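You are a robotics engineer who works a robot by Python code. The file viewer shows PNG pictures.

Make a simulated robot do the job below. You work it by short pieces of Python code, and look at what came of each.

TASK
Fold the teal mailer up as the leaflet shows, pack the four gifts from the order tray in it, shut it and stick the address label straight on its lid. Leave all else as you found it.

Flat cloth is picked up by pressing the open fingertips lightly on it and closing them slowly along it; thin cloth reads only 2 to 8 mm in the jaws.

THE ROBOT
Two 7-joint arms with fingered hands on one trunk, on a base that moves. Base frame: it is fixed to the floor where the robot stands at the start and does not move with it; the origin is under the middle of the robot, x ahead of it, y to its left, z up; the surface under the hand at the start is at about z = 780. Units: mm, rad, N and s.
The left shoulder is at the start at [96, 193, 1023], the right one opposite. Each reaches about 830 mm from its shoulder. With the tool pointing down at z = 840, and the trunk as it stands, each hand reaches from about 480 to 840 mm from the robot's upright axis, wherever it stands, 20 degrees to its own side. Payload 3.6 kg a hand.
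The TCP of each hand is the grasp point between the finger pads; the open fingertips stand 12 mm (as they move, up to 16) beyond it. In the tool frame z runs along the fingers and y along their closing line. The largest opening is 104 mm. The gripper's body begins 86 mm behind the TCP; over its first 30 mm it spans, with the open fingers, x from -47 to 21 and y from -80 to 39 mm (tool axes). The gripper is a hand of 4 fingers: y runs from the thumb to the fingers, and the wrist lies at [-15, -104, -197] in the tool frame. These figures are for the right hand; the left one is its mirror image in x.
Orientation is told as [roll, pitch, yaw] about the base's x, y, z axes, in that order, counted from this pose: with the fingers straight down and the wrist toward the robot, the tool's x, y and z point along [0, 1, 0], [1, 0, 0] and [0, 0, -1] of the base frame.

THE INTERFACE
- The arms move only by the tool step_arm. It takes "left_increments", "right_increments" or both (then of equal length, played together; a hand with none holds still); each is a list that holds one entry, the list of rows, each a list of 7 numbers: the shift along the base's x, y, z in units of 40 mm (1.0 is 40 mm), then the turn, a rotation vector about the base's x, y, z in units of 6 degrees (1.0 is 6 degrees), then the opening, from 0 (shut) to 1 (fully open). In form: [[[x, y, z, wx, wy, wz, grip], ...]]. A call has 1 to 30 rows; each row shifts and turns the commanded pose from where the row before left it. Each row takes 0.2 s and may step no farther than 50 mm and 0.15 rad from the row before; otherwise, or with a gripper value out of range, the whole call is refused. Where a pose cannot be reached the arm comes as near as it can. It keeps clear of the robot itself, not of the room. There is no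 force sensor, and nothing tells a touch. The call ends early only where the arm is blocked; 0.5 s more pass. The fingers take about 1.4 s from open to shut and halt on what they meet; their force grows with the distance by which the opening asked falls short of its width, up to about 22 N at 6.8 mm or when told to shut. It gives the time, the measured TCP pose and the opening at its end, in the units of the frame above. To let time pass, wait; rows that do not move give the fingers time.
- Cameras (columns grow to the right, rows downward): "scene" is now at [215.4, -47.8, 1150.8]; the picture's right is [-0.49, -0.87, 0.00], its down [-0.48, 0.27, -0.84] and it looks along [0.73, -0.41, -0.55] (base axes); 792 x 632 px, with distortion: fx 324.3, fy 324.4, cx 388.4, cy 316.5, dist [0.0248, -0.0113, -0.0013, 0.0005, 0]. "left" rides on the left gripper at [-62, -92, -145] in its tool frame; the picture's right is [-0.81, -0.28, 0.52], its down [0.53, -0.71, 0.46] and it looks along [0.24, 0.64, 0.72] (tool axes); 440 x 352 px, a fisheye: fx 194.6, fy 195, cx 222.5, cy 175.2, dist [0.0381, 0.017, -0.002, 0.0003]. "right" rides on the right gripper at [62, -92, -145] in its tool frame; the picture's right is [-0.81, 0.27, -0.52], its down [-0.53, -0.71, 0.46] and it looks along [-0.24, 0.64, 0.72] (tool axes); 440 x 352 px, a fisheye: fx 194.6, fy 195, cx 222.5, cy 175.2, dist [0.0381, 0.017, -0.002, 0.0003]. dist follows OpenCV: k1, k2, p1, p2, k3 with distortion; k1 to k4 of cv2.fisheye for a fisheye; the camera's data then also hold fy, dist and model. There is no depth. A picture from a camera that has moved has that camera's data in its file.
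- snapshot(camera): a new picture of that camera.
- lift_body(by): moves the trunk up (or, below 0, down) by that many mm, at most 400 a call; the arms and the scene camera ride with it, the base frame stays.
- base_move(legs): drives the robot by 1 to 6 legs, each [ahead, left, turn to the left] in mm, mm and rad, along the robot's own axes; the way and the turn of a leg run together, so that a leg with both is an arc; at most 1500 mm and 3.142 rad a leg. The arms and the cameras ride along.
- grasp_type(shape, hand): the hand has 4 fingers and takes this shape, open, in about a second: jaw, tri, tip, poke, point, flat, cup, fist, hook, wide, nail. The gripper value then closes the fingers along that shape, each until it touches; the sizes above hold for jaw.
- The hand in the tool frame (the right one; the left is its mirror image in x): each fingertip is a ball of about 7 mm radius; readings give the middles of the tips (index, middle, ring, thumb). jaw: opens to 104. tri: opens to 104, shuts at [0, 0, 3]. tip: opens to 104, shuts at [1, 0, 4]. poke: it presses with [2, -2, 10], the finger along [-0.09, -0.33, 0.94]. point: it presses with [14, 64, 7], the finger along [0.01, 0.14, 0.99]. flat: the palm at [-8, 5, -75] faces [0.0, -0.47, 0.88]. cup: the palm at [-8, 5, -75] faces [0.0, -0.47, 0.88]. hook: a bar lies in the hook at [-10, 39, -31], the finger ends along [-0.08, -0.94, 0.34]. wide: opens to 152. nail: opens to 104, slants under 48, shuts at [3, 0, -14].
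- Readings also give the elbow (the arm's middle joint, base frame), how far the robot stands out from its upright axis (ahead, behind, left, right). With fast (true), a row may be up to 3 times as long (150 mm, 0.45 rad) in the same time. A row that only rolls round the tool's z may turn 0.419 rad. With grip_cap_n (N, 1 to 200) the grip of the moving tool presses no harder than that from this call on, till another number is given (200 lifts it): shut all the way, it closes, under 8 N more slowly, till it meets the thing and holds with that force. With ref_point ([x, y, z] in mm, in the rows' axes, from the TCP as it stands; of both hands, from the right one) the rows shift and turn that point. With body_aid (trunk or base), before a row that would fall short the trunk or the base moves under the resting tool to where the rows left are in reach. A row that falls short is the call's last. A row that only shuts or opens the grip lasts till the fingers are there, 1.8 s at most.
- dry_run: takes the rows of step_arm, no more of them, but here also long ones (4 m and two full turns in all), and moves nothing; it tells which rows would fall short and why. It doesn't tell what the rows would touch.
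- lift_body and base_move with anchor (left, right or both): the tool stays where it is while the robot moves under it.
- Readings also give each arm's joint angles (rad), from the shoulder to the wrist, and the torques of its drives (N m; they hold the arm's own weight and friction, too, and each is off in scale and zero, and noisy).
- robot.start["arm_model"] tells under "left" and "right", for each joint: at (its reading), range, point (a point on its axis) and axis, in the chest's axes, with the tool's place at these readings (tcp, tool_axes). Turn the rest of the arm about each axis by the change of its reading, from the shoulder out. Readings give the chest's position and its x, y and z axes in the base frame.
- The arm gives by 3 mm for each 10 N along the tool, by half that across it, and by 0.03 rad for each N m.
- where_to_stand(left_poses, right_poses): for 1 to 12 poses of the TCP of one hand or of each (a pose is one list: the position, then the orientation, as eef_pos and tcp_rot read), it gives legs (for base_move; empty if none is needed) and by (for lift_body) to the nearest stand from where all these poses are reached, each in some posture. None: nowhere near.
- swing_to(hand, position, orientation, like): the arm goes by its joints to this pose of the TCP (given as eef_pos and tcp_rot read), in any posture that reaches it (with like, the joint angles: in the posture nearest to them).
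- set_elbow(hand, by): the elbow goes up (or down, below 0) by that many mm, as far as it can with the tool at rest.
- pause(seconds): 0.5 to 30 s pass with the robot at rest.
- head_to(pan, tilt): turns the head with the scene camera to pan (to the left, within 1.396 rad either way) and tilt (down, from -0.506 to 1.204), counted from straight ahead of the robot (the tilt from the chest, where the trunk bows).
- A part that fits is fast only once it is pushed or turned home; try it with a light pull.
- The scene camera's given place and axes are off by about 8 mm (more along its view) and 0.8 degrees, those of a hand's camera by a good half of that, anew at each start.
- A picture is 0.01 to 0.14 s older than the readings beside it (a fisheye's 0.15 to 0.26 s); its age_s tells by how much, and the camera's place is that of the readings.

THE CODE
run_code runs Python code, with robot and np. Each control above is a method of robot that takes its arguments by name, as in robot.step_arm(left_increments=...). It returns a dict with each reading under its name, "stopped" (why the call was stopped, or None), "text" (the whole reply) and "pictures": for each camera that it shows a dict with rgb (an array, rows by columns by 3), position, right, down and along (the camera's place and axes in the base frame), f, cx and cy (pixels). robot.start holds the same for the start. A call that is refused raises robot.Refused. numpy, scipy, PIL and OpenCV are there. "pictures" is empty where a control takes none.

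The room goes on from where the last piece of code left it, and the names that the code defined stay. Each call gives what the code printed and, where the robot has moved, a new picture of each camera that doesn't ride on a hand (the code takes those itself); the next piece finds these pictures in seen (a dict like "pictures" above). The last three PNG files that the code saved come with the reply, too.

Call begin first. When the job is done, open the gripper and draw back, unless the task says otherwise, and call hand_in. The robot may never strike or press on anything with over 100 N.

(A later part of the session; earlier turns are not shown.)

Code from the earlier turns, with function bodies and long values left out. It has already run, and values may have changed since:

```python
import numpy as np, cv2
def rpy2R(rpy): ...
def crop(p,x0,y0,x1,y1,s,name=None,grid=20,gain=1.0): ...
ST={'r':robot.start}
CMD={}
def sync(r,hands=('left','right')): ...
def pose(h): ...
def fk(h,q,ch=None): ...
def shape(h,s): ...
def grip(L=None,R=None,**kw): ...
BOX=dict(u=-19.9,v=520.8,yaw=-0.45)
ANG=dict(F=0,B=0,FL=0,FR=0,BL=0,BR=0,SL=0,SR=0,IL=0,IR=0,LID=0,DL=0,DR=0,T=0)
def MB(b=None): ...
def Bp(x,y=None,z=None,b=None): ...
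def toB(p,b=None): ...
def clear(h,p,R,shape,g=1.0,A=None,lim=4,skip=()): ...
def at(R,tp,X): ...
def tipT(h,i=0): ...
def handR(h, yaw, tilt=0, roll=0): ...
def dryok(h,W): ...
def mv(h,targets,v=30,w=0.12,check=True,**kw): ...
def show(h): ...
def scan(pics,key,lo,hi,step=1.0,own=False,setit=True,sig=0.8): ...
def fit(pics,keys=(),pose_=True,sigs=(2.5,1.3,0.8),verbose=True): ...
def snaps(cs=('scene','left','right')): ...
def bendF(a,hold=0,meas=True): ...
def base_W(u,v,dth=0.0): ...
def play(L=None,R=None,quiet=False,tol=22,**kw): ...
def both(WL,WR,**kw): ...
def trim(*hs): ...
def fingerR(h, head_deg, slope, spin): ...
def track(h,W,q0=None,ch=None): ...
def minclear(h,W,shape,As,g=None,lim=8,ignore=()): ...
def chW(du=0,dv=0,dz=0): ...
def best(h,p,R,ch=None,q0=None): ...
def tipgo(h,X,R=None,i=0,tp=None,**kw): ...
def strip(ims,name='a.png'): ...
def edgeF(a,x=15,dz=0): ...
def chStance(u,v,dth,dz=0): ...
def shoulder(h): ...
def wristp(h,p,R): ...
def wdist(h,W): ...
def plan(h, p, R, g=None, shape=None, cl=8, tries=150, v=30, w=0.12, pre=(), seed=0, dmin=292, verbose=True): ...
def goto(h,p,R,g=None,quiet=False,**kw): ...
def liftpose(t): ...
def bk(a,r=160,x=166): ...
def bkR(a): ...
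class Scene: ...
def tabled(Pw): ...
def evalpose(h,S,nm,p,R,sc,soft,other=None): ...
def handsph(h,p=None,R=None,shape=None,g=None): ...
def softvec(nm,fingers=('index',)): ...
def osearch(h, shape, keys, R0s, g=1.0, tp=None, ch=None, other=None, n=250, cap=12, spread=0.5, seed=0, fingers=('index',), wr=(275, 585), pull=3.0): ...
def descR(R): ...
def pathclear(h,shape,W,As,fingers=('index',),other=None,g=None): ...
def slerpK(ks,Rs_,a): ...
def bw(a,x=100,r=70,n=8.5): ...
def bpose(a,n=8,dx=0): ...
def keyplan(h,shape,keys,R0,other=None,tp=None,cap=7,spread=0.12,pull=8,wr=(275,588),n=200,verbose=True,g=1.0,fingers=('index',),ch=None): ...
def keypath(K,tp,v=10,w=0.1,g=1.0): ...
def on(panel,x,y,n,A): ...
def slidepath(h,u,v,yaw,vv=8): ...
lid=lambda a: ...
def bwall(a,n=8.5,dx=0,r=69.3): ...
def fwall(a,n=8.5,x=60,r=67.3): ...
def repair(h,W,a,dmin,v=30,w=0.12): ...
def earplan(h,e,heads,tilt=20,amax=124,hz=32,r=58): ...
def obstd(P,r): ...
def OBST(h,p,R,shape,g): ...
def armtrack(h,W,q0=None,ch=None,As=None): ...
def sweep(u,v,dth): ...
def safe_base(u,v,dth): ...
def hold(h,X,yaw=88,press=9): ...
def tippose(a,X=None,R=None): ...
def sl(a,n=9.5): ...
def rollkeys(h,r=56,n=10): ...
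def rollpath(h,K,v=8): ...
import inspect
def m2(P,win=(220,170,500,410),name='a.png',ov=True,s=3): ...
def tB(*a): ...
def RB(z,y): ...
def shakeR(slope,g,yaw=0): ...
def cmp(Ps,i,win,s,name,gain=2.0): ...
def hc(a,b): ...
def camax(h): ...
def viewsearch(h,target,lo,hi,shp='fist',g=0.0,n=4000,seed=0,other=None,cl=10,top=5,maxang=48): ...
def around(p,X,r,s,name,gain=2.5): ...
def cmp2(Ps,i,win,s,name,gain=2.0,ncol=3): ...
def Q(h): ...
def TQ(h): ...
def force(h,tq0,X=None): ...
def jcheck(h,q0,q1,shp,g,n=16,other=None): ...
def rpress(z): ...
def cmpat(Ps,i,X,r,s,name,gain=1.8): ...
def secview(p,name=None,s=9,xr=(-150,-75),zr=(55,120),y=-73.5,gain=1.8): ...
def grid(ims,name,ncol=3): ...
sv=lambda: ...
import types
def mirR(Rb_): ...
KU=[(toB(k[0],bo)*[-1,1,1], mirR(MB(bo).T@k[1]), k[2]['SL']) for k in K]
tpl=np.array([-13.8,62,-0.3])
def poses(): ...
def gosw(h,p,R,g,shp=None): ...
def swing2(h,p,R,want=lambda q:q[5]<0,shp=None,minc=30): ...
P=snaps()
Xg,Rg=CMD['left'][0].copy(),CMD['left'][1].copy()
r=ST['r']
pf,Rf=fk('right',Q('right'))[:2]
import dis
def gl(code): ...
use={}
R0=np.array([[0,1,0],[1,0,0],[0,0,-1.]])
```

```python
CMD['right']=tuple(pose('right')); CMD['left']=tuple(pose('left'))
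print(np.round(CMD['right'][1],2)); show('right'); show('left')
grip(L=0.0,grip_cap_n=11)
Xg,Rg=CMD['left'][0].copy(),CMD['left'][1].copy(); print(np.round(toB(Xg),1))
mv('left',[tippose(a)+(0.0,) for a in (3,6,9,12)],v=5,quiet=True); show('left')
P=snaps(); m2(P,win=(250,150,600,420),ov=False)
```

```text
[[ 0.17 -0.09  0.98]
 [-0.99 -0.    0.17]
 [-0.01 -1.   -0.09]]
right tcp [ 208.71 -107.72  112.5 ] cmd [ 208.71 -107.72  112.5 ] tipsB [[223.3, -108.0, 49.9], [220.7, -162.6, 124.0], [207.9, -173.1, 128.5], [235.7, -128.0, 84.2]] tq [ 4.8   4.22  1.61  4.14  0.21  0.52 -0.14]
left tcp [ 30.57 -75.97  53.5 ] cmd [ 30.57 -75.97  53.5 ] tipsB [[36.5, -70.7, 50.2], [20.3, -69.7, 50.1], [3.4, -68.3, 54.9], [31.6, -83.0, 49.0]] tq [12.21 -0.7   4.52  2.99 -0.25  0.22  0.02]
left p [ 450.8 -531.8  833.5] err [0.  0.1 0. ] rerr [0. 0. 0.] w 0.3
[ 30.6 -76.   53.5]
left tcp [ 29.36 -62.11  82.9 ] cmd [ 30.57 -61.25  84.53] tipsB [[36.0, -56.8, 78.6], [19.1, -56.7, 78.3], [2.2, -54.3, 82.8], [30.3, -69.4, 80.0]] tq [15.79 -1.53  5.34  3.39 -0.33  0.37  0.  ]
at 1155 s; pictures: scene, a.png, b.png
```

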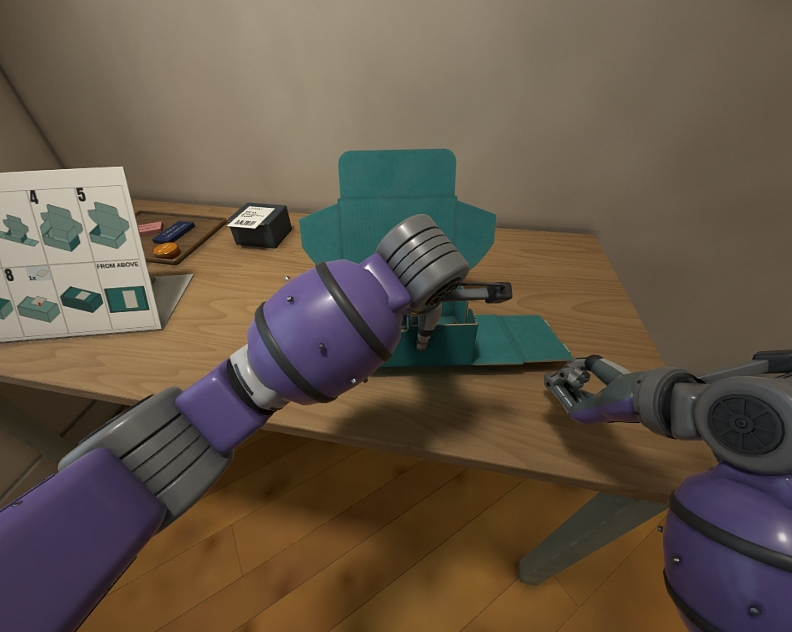

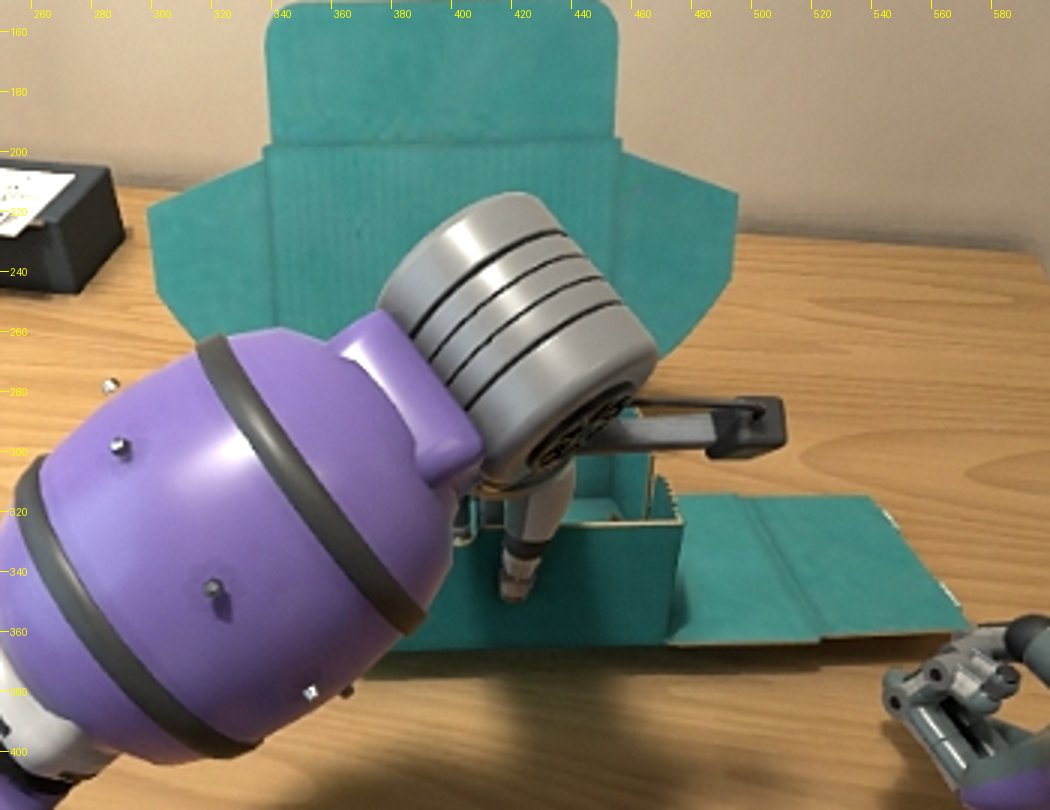

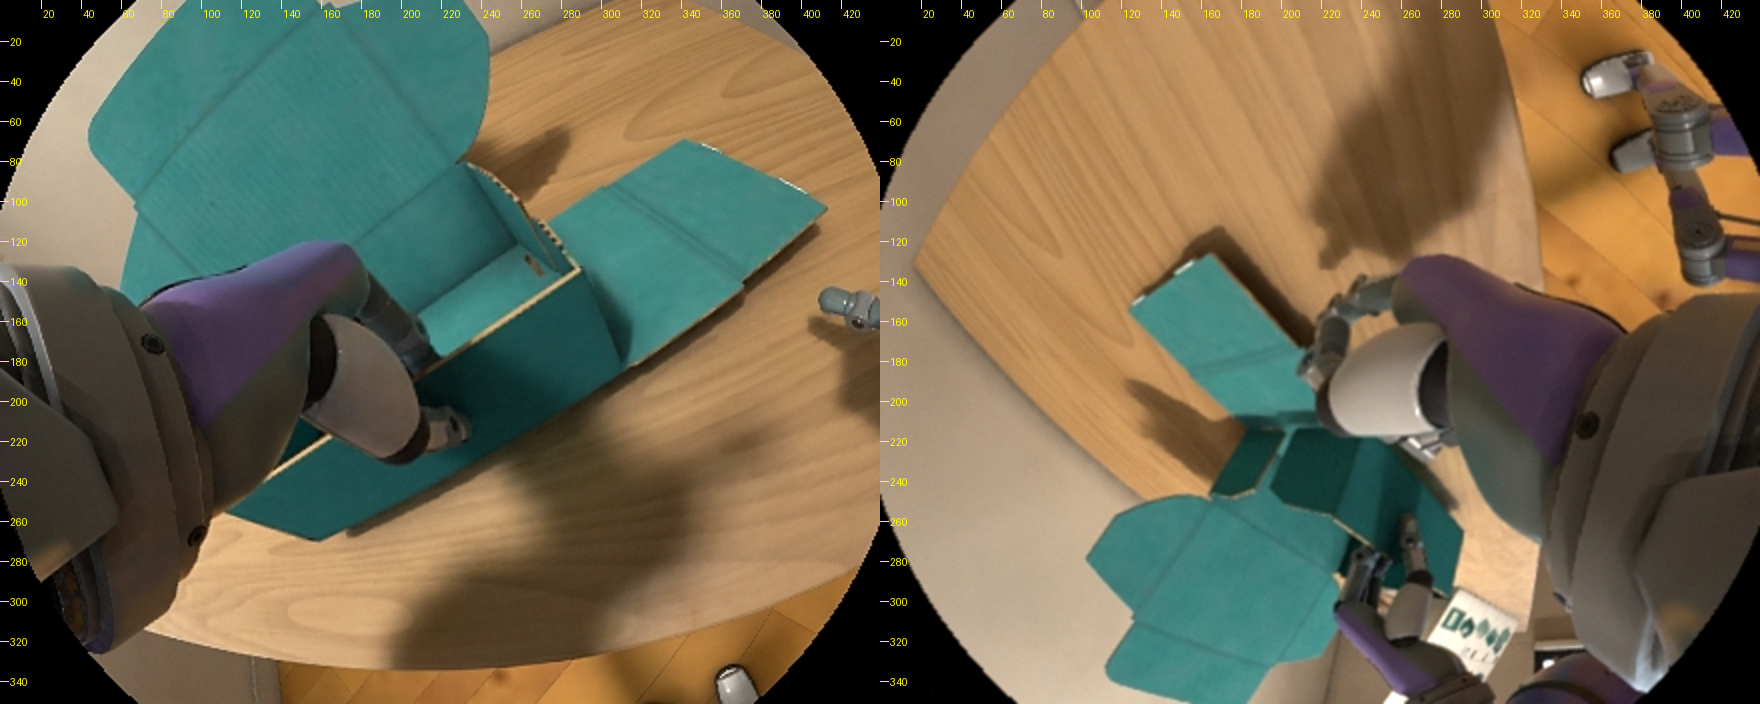

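```python
print(tB((P[0],(522.5,362.5)),(P[1],(371.5,143))), tB((P[0],(572,359)),(P[1],(413.5,103))))
Rpu=CMD['right'][1]; Rpu=MB()@KU[0][1]; tpr=tipT('right')
mv('right',[(at(Rpu,tpr,Bp(208,-108,28)),Rpu)],v=12,quiet=True); trim('right')
mv('right',[(at(Rpu,tpr,Bp(204,-102,11)),Rpu)],v=6,quiet=True); show('right')
P=snaps(); crop(P[0],460,310,620,420,6,'a.png',gain=1.6); crop(P[1],300,80,440,200,6,'b.png',gain=1.6)
```

```text
(array([200.3, -71.5,  34.8]), ([0.4, 0.4],)) (array([285. , -63.8,  34.6]), ([0.6, 0.6],))
right tcp [ 190.03 -102.1    75.1 ] cmd [ 189.45 -101.52   73.62] tipsB [[204.7, -102.6, 12.5], [201.6, -157.1, 86.7], [188.7, -167.4, 91.1], [216.9, -122.6, 46.8]] tq [ 4.37  2.49  1.14  4.61  0.16  0.58 -0.15]
at 1157 s; pictures: scene, a.png, b.png
```

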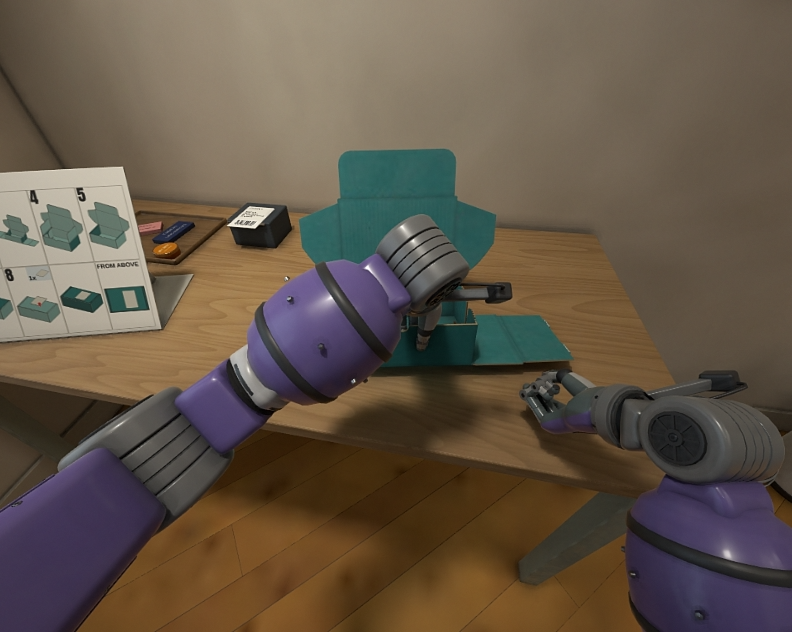

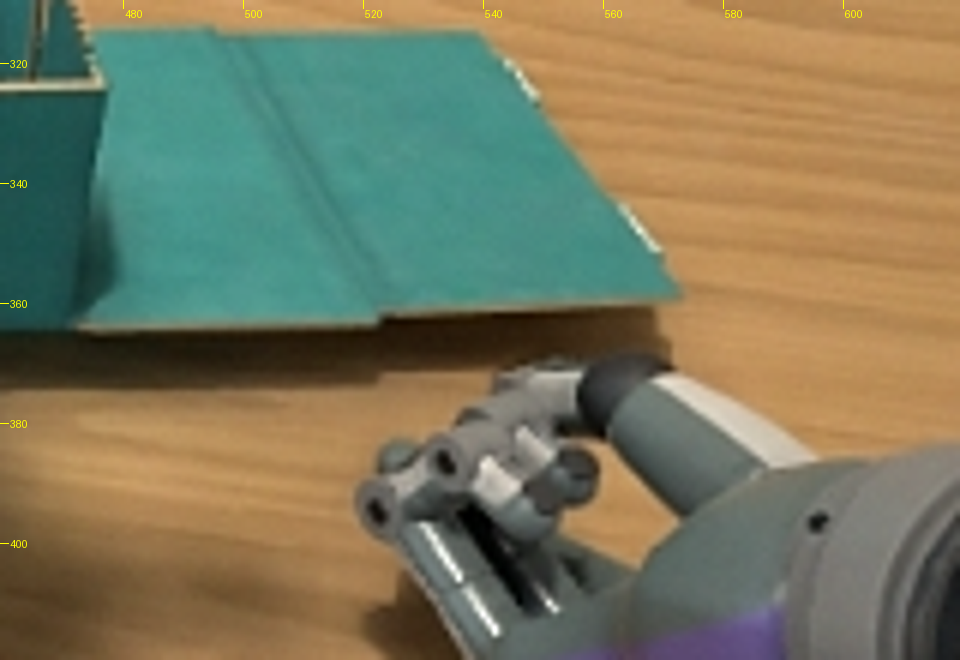

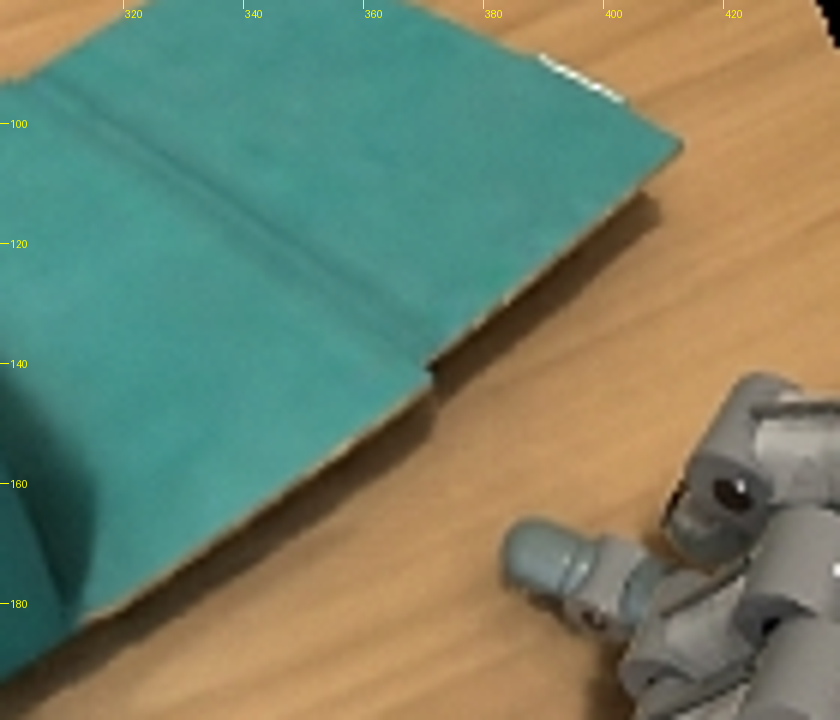

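```python
trim('right')
mv('right',[(at(Rpu,tpr,Bp(187,-61,10.5)),Rpu)],v=8,quiet=True); show('right')
mv('left',[tippose(a)+(0.0,) for a in (9,6,3,0)],v=5,quiet=True)
mv('left',[(Xg-[0,0,2],Rg,0.0)],quiet=True); show('left'); show('right')
P=snaps(); ANG.update(SR=14); scan(P,'SR',4,25); fit(P,keys=('F','B','LID','SR','IR')); m2(P,win=(250,150,600,420))
```

```text
right tcp [171.9  -61.18  73.1 ] cmd [172.45 -60.52  73.12] tipsB [[186.0, -61.6, 10.4], [183.3, -116.2, 84.5], [170.4, -126.5, 89.0], [198.4, -81.8, 44.6]] tq [ 5.78  2.43  0.92  4.91  0.26  0.45 -0.1 ]
left tcp [ 30.81 -77.55  53.7 ] cmd [ 30.57 -75.97  51.5 ] tipsB [[37.5, -71.4, 50.7], [20.6, -71.2, 50.3], [3.7, -69.8, 55.1], [31.4, -83.4, 49.7]] tq [10.87  0.15  3.85  1.65 -0.05 -0.16 -0.08]
right tcp [171.9  -61.69  73.4 ] cmd [172.45 -60.52  73.12] tipsB [[185.8, -61.9, 12.2], [183.1, -116.8, 84.9], [170.2, -127.0, 89.4], [198.3, -82.4, 44.9]] tq [ 6.79  2.6   1.    5.98  0.25  0.76 -0.18]
BOX {'u': 75.7, 'v': 544.6, 'yaw': 1.2} {'F': 84.6, 'B': 85.3, 'LID': -6.5, 'SR': 18.0, 'IR': -5.0} score 482
at 1162 s; pictures: scene, a.png, b.png
```

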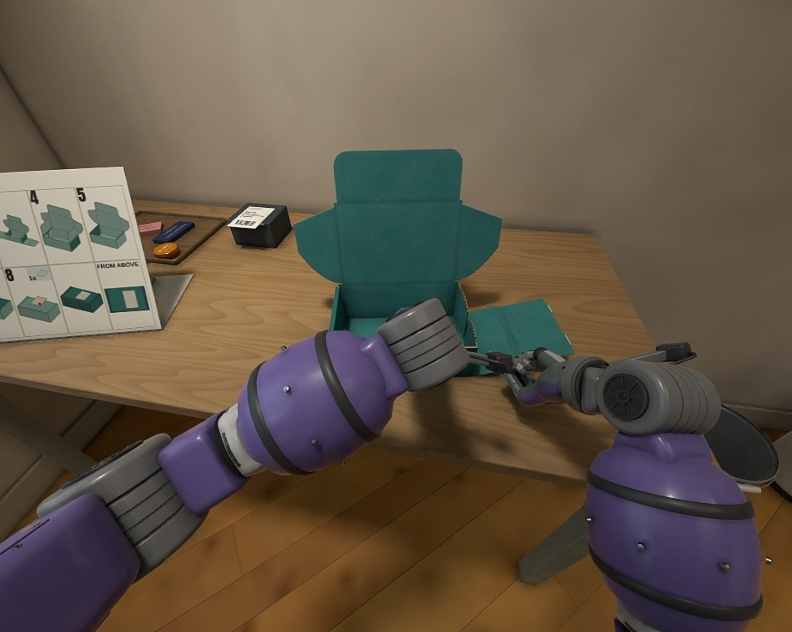

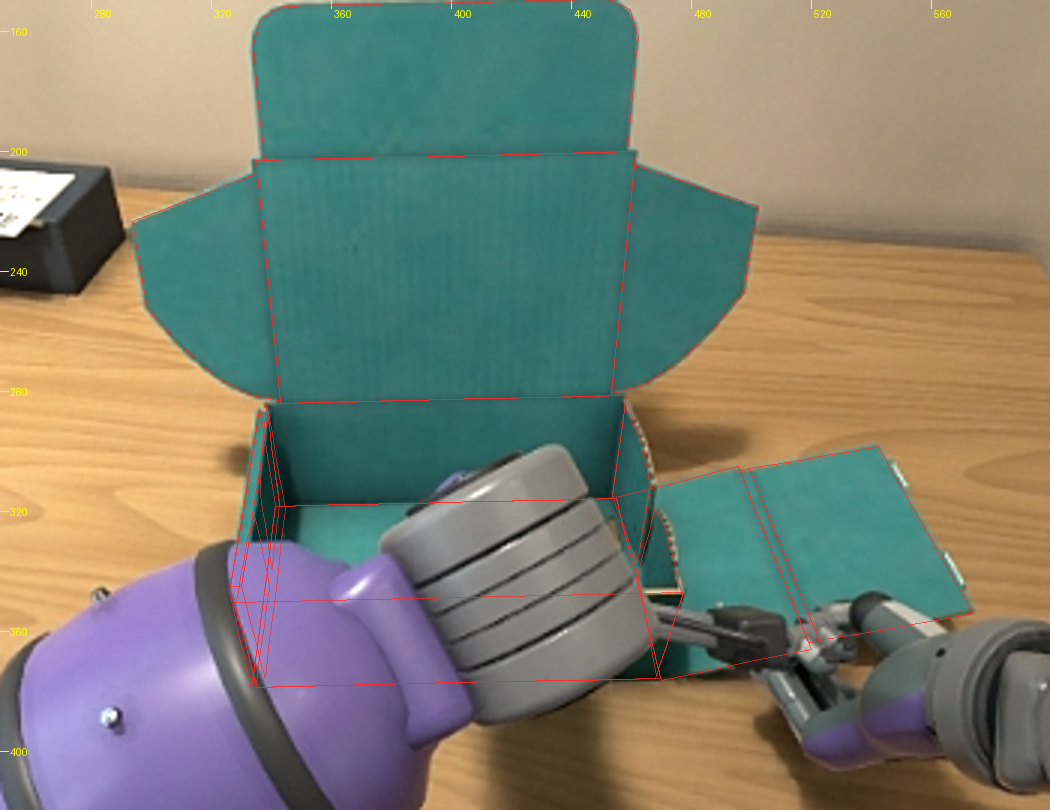

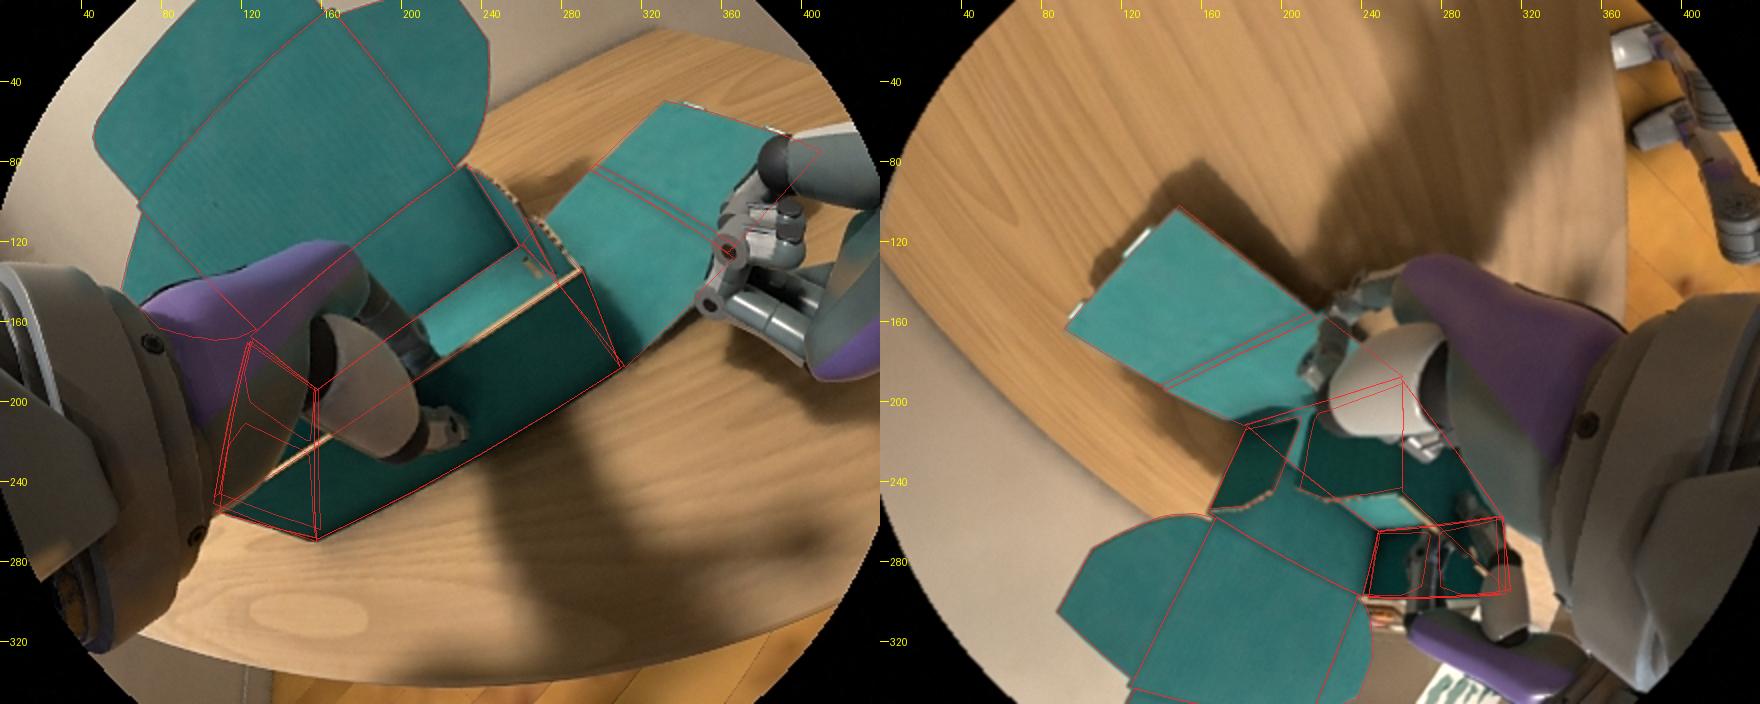

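```python
Rh=handR('left',80,0)
for x in (-2,10,20):
    print(x,clear('left',at(Rh,tpl,Bp(x,-8,2)),Rh,'point',1.0,lim=20))
pl,Rl=CMD['left'][:2]
mv('left',[(pl-[0,0,3],Rl,0.0),(pl-[0,0,3]+MB()[:,1]*6,Rl,0.0)],v=2,quiet=True); show('left')
pl,Rl=CMD['left'][:2]
play(L=[(pl+[0,0,2],Rl,g) for g in (0.1,0.2,0.3)],quiet=True)
mv('left',[(pl+[0,0,75],Rl,0.3)],v=15,quiet=True)
shape('left','point'); tpl=tipT('left')
goto('left',at(Rh,tpl,Bp(10,-8,125)),Rh,1.0)
P=snaps(); fit(P,keys=('F','B','LID','SR','IR')); m2(P,win=(250,150,600,420)); show('right')
```

```text
-2 {'base': ('index_tip', -7.3), 'FL': ('thumb0', 11.3), 'BL': ('palm', 16.2), 'SL': ('thumb0', 13.7), 'PL': ('thumb0', 8.2), 'IL': ('thumb0', 8.2), 'table': ('index_tip', -5.3)}
10 {'base': ('index_tip', -7.3), 'SL': ('flange', 16.4), 'PL': ('flange', 16.2), 'IL': ('flange', 16.2), 'table': ('index_tip', -5.3)}
20 {'base': ('index_tip', -7.3), 'SL': ('flange', 18.0), 'PL': ('flange', 16.8), 'IL': ('flange', 16.8), 'table': ('index_tip', -5.3)}
left tcp [ 29.85 -73.92  52.9 ] cmd [ 29.78 -72.83  48.5 ] tipsB [[36.2, -68.7, 49.9], [19.2, -67.9, 49.1], [2.9, -65.7, 54.3], [30.6, -81.2, 49.5]] tq [10.69  0.63  3.84  0.27 -0.11  0.05 -0.08]
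left p [ 537.7 -460.8  902.5] err [-0.8   1.22 -1.6 ] rerr [-0.06 -0.17 -0.35] w 0.0
BOX {'u': 73.1, 'v': 545.3, 'yaw': 0.8} {'F': 88.0, 'B': 80.3, 'LID': -7.3, 'SR': 7.2, 'IR': -3.9} score 464
right tcp [174.68 -66.16  73.1 ] cmd [174.93 -65.47  73.12] tipsB [[188.5, -67.4, 9.2], [185.4, -121.3, 84.6], [172.4, -131.4, 89.1], [201.0, -87.1, 44.6]] tq [ 6.4   2.2   0.83  4.9   0.32  0.5  -0.12]
at 1171 s; pictures: scene, a.png, b.png
```

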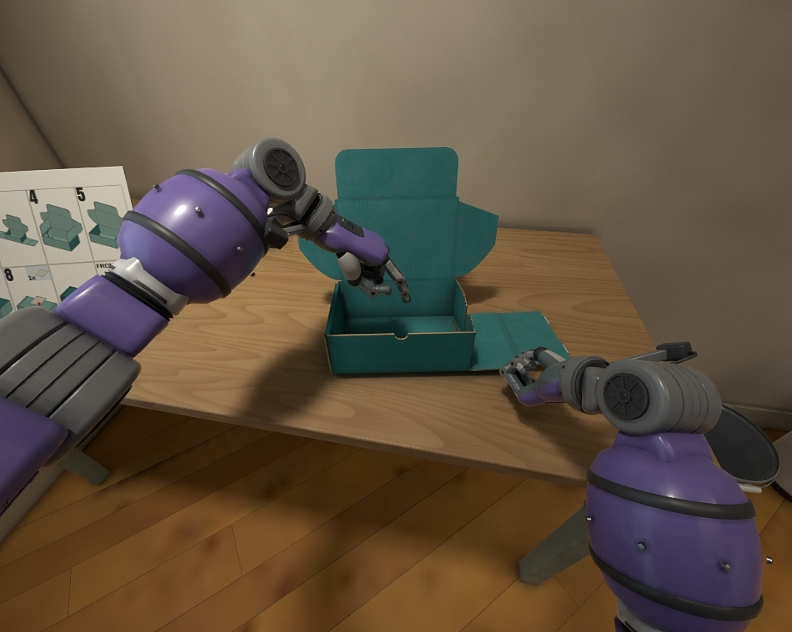

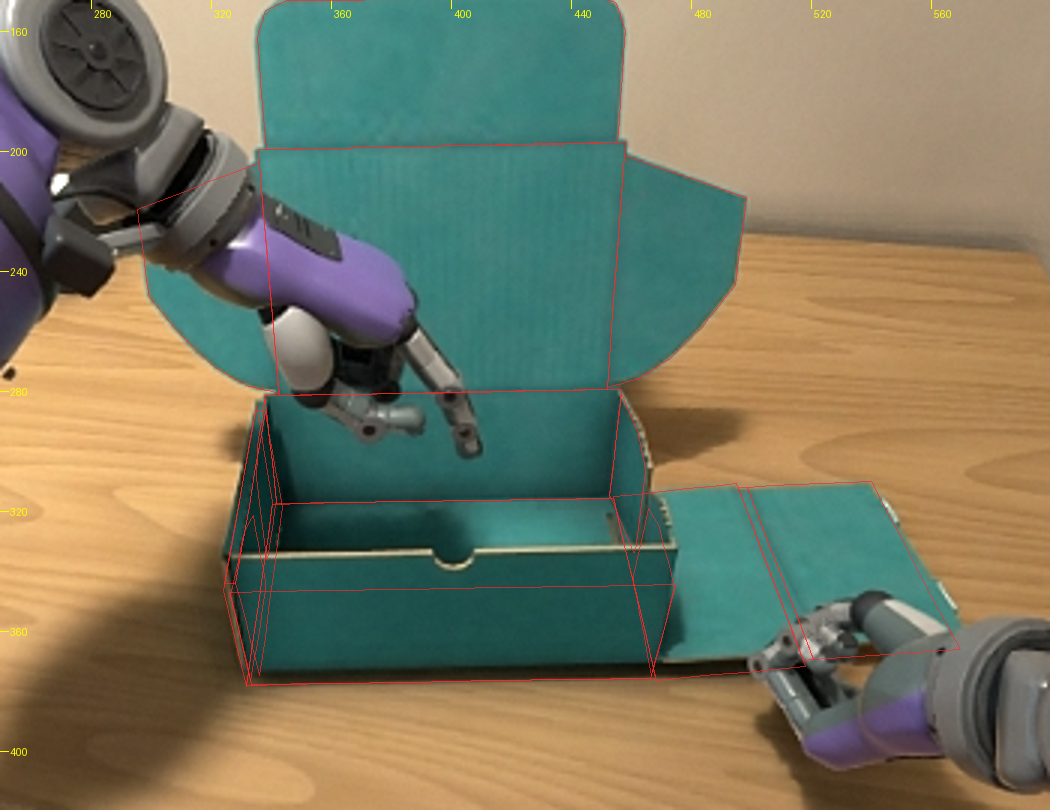

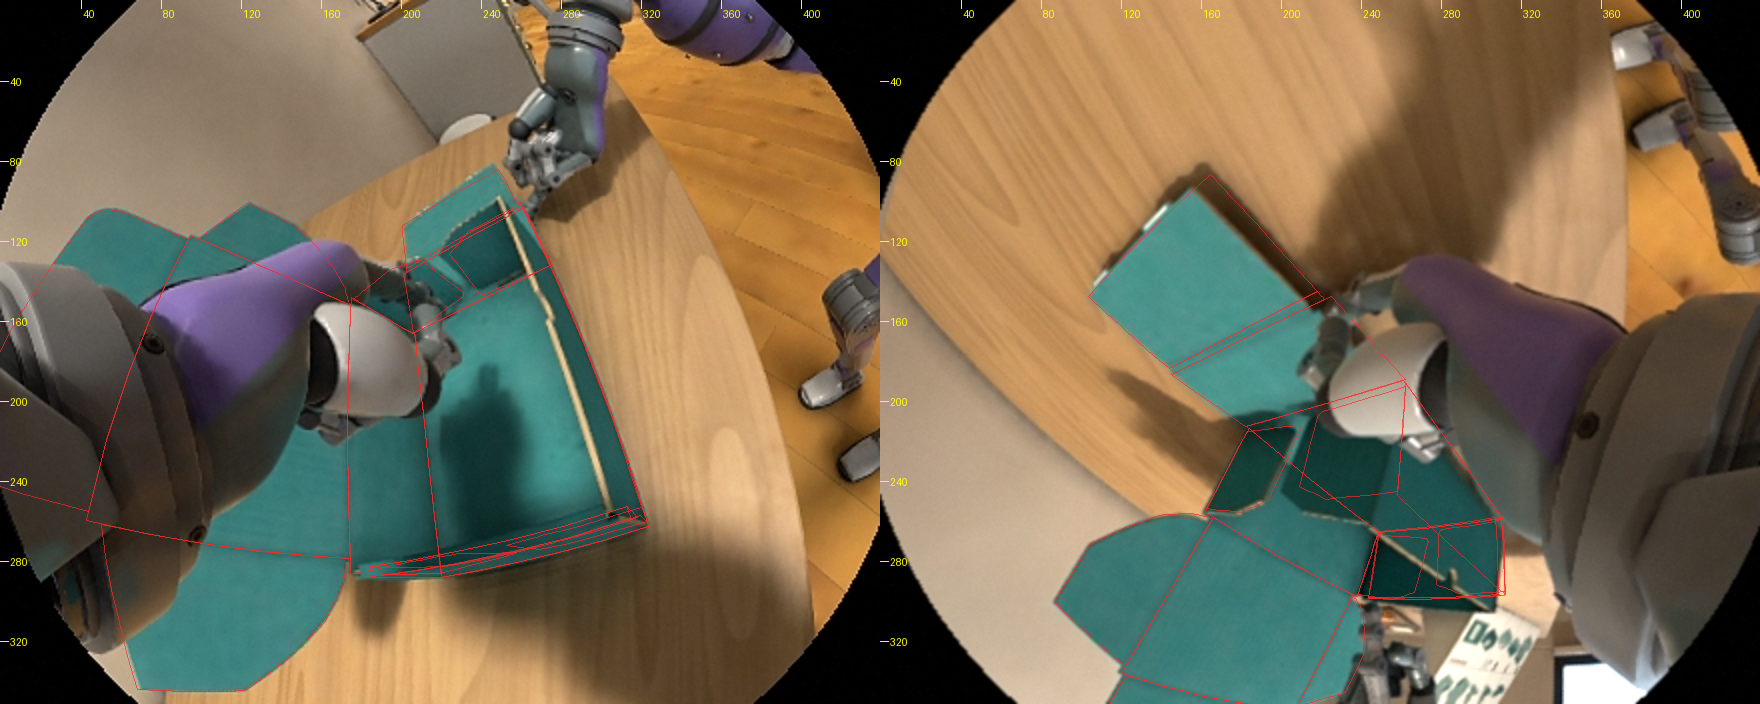

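```python
BOX.update(u=75.7,v=545.0,yaw=1.2); ANG.update(F=87,B=85.3,LID=-6.5,SR=17,IR=-4)
mv('left',[(at(Rh,tpl,Bp(10,-10,40)),Rh)],v=18,quiet=True); trim('left')
mv('left',[(at(Rh,tpl,Bp(10,-10,12)),Rh)],v=5,quiet=True)
tqL=TQ('left')
mv('left',[(at(Rh,tpl,Bp(10,-10,-2)),Rh)],v=3.5,quiet=True); show('left'); print(force('left',tqL)); show('right')
P=snaps(); fit(P,keys=('F','B','LID','SR','IR','FR','BR')); m2(P,win=(250,150,600,420)); show('right')
```

```text
left tcp [-56.47  -7.7    4.4 ] cmd [-55.53  -8.07  -2.9 ] tipsB [[8.8, -11.5, 7.5], [-67.0, 0.7, 61.9], [-72.3, 14.6, 66.9], [-23.4, -19.3, 32.3]] tq [10.74  1.17  1.13  1.21 -0.83  0.05 -0.18]
[  2.    0.5 -12.4]
right tcp [170.18 -67.34  74.2 ] cmd [171.9  -66.37  73.12] tipsB [[184.0, -68.5, 10.3], [180.6, -122.6, 85.5], [167.5, -132.6, 90.1], [196.3, -88.4, 45.7]] tq [ 6.49  2.27  0.73  5.52  0.33  0.61 -0.14]
BOX {'u': 73.8, 'v': 546.6, 'yaw': 1.3} {'F': 90.0, 'B': 85.3, 'LID': -6.5, 'SR': 17.0, 'IR': -3.8, 'FR': 86.4, 'BR': 85.1} score 533
right tcp [171.97 -69.22  74.2 ] cmd [173.69 -68.26  73.12] tipsB [[185.8, -70.4, 10.3], [182.3, -124.5, 85.5], [169.2, -134.5, 90.1], [198.1, -90.3, 45.7]] tq [ 6.49  2.27  0.73  5.52  0.33  0.61 -0.14]
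at 1176 s; pictures: scene, a.png, b.png
```

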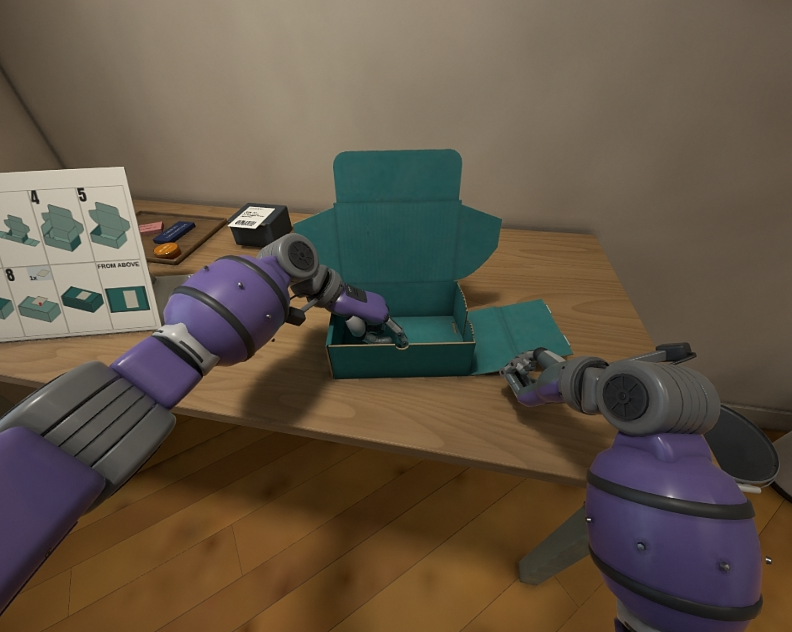

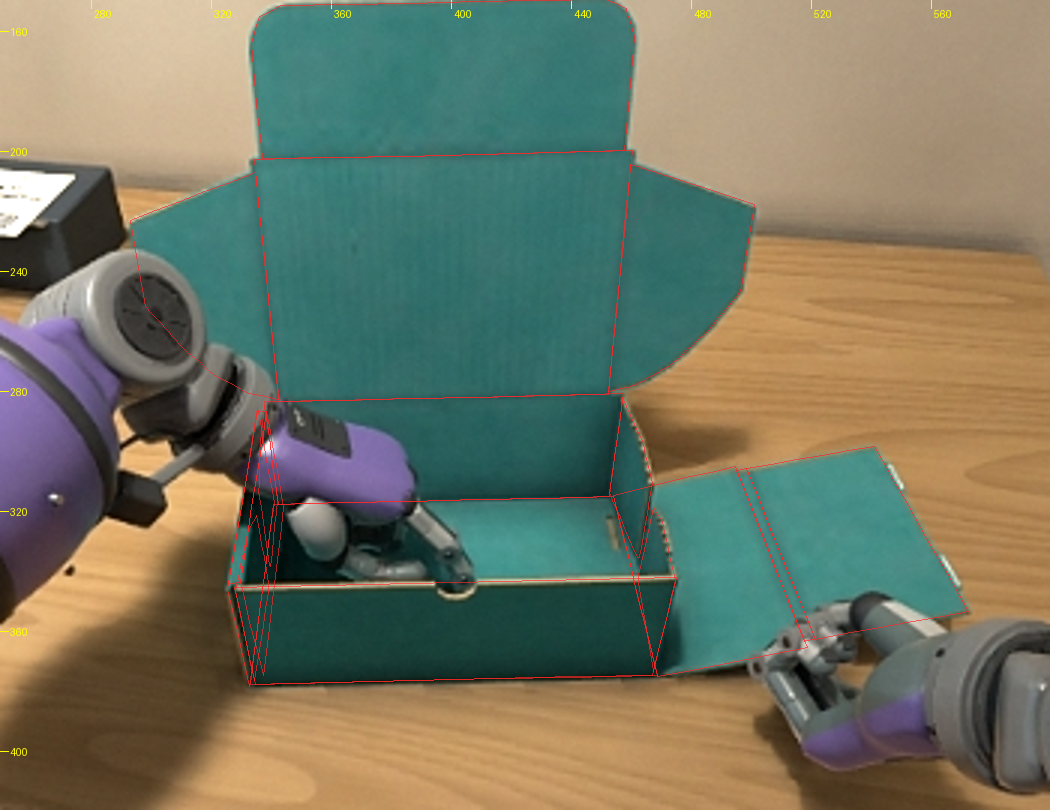

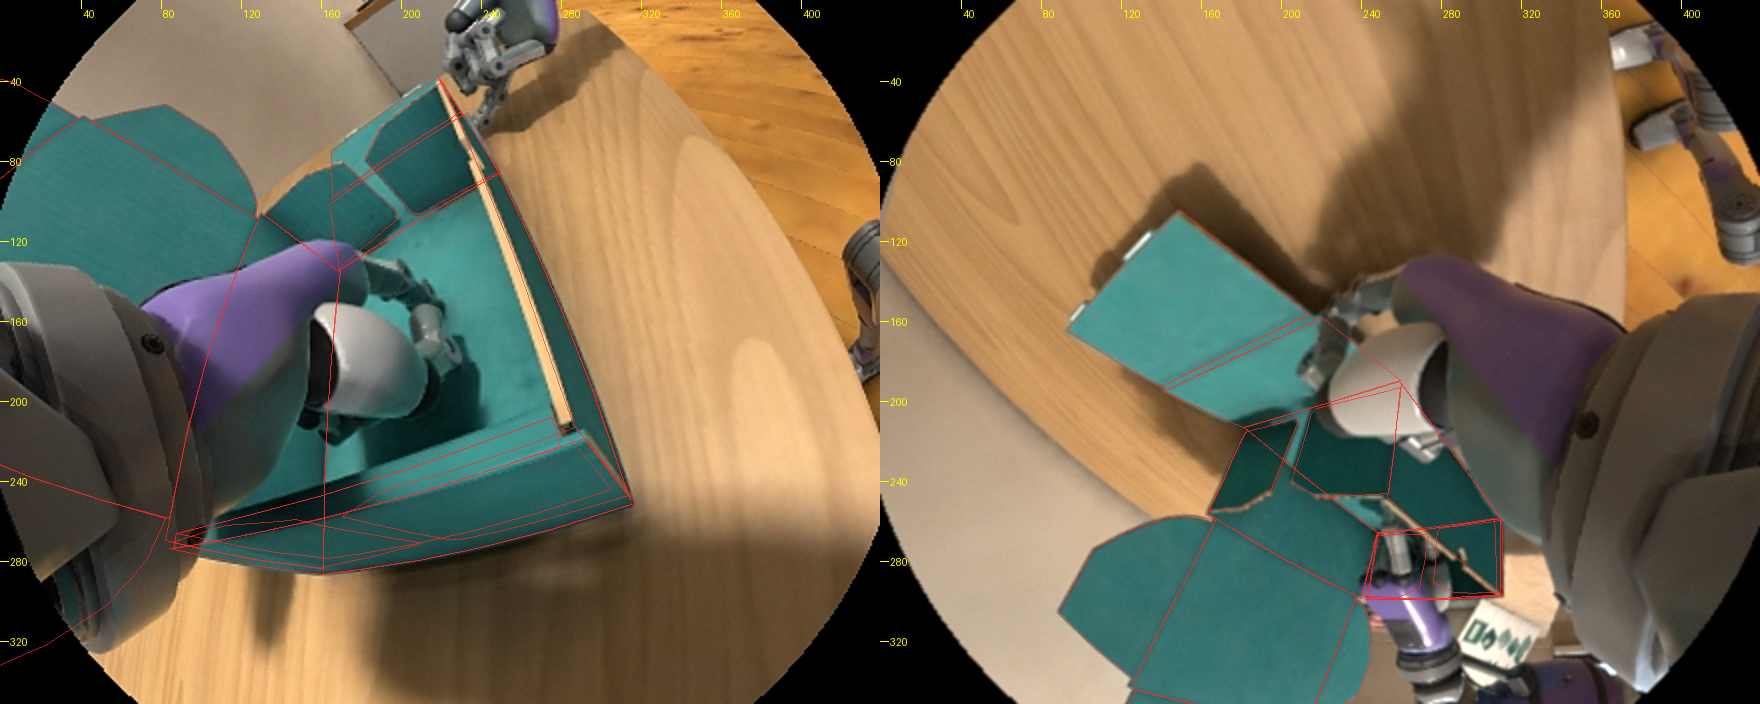

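```python
KR_=[(Bp(x),MB()@r,{'SR':a}) for x,r,a in KU]
KR_[0]=(Bp(187,-64,11),KR_[0][1],{'SR':17})
Wu,Au=keypath(KR_,tpr,v=7,w=0.06)
print(pathclear('right','point',Wu,Au,other=handsph('left')), armtrack('right',Wu,As=Au))
mv('right',[(at(KR_[0][1],tpr,KR_[0][0]),KR_[0][1])],v=4,quiet=True); show('right')
print(dryok('right',Wu)[:60])
play(R=Wu); show('right'); show('left')
ANG.update(SR=89,IR=0,FR=90,BR=90)
P=snaps(); fit(P,keys=('F','B','LID','SR','IR')); m2(P,win=(250,150,600,420))
```

```text
[(7.8, 6, 'thumb_tip', 'SR'), (8.1, 5, 'thumb_tip', 'SR'), (8.1, 7, 'thumb_tip', 'SR')] {'err': 0.0, 'margin': 0.21, 'q6': 1.47, 'forearm': (100, 0, 'table'), 'leaflet': 675, 'q': array([ 0.51, -0.01, -0.08,  2.3 ,  0.06, -1.34,  2.2 ])}
right tcp [171.05 -66.04  74.4 ] cmd [172.45 -63.52  73.62] tipsB [[184.9, -67.1, 10.5], [182.5, -121.1, 85.9], [169.6, -131.3, 90.4], [197.6, -86.7, 45.9]] tq [ 7.29  2.68  0.32  5.41  0.47  0.71 -0.14]
every row is in reach
right p [ 429.4 -584.3  887.1] err [-2.2   0.63 -0.04] rerr [ 0.16 -0.38 -0.16] w 0.0
right tcp [ 87.06 -92.05 107.1 ] cmd [ 87.26 -89.77 107.14] tipsB [[130.9, -65.6, 66.5], [112.9, -142.6, 114.8], [105.4, -156.7, 108.7], [130.3, -93.2, 98.7]] tq [ 5.32  0.33  1.71  5.01  0.27  0.78 -0.17]
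left tcp [-53.74  -8.55   6.1 ] cmd [-53.68  -9.7   -2.9 ] tipsB [[10.0, -11.9, 7.8], [-64.4, -0.1, 63.6], [-69.7, 13.8, 68.5], [-20.8, -20.3, 34.1]] tq [11.24  1.33  0.77  0.53 -1.24  0.05 -0.16]
BOX {'u': 72.7, 'v': 546.2, 'yaw': 1.5} {'F': 88.0, 'B': 84.6, 'LID': -5.0, 'SR': 83.6, 'IR': 6.0} score 593
at 1180 s; pictures: scene, a.png, b.png
```

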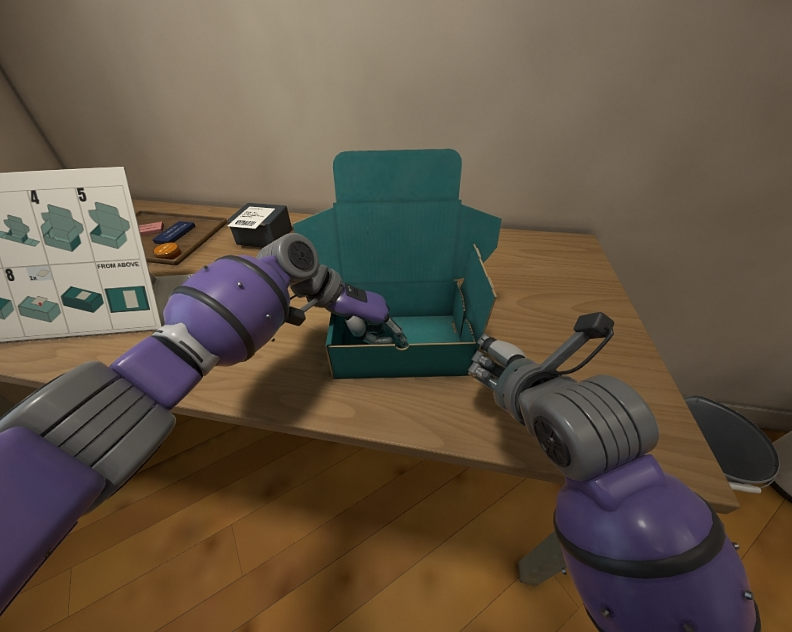

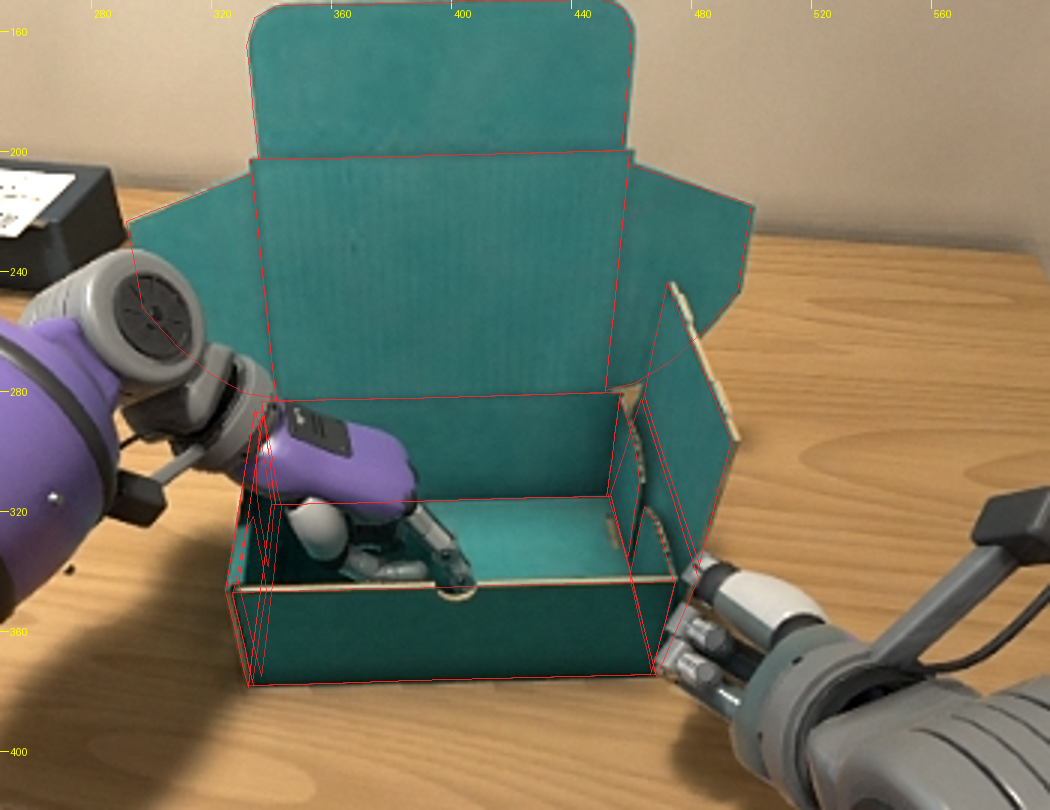

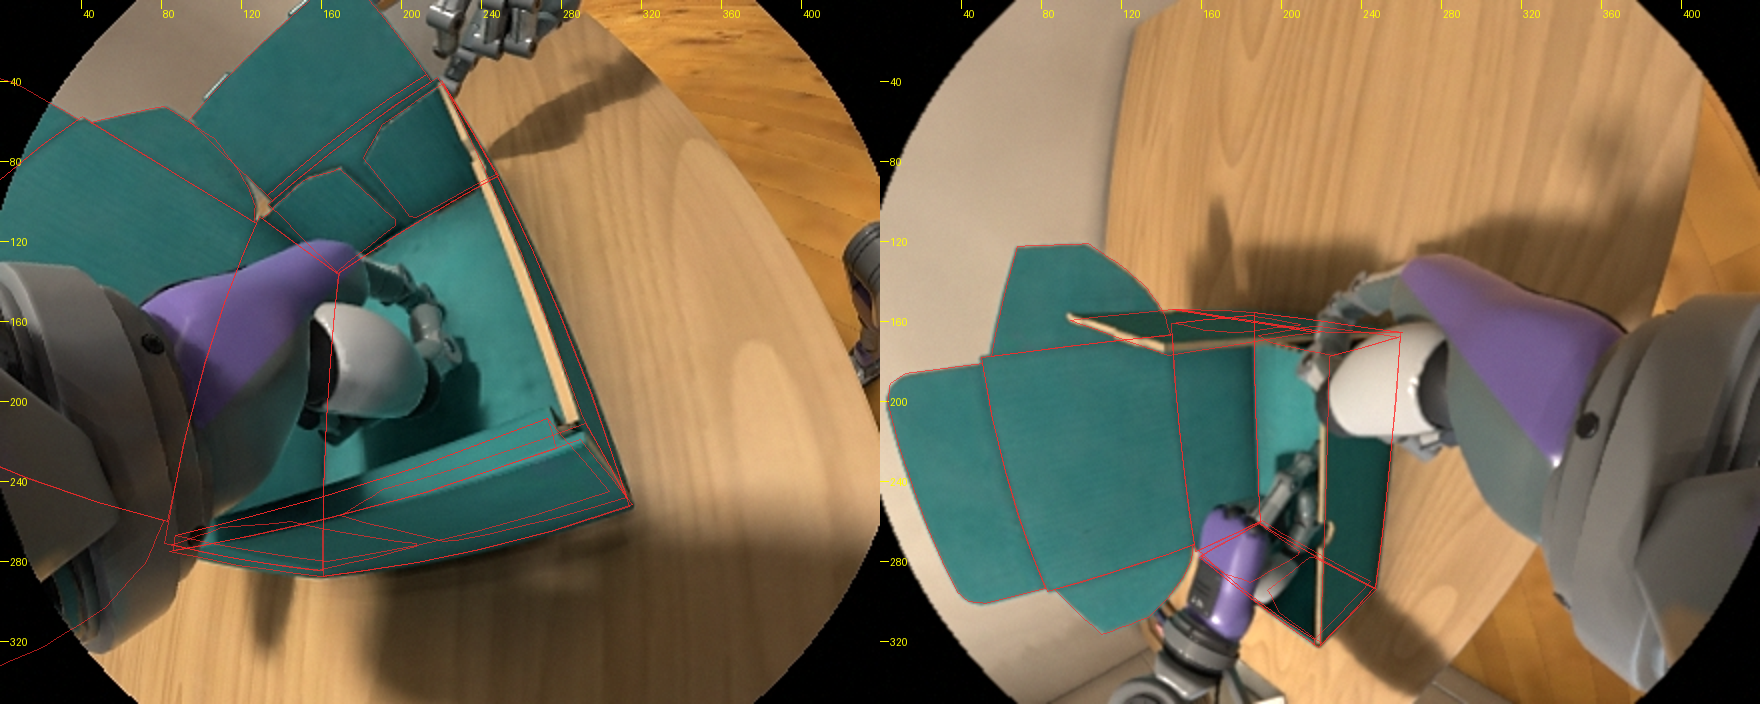

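```python
Rk=CMD['right'][1]
mv('right',[(at(Rk,tpr,Bp(127,-64,68)),Rk)],v=3,quiet=True); show('right')
P=snaps(); scan(P,'SR',80,95); print(ANG['SR'])
robot.pause(seconds=30)
mv('right',[(at(Rk,tpr,Bp(150,-66,64)),Rk),(at(Rk,tpr,Bp(175,-72,50)),Rk),(at(Rk,tpr,Bp(200,-105,55)),Rk)],v=8,quiet=True)
ANG.update(SR=64,IR=3)
P=snaps(); scan(P,'SR',50,80); fit(P,keys=('F','B','LID','SR','IR','FR','BR')); m2(P,win=(250,150,600,420))
```

```text
right tcp [ 83.49 -91.06 107.  ] cmd [ 83.55 -90.26 107.44] tipsB [[127.4, -64.9, 66.3], [109.1, -141.8, 114.7], [101.5, -155.8, 108.7], [126.7, -92.4, 98.5]] tq [ 5.46  0.58  1.    5.21  0.21  0.71 -0.15]
87.0
BOX {'u': 73.1, 'v': 545.9, 'yaw': 1.3} {'F': 88.3, 'B': 84.6, 'LID': -5.6, 'SR': 66.0, 'IR': 2.5, 'FR': 88.7, 'BR': 90.2} score 678
at 1215 s; pictures: scene, a.png, b.png
```

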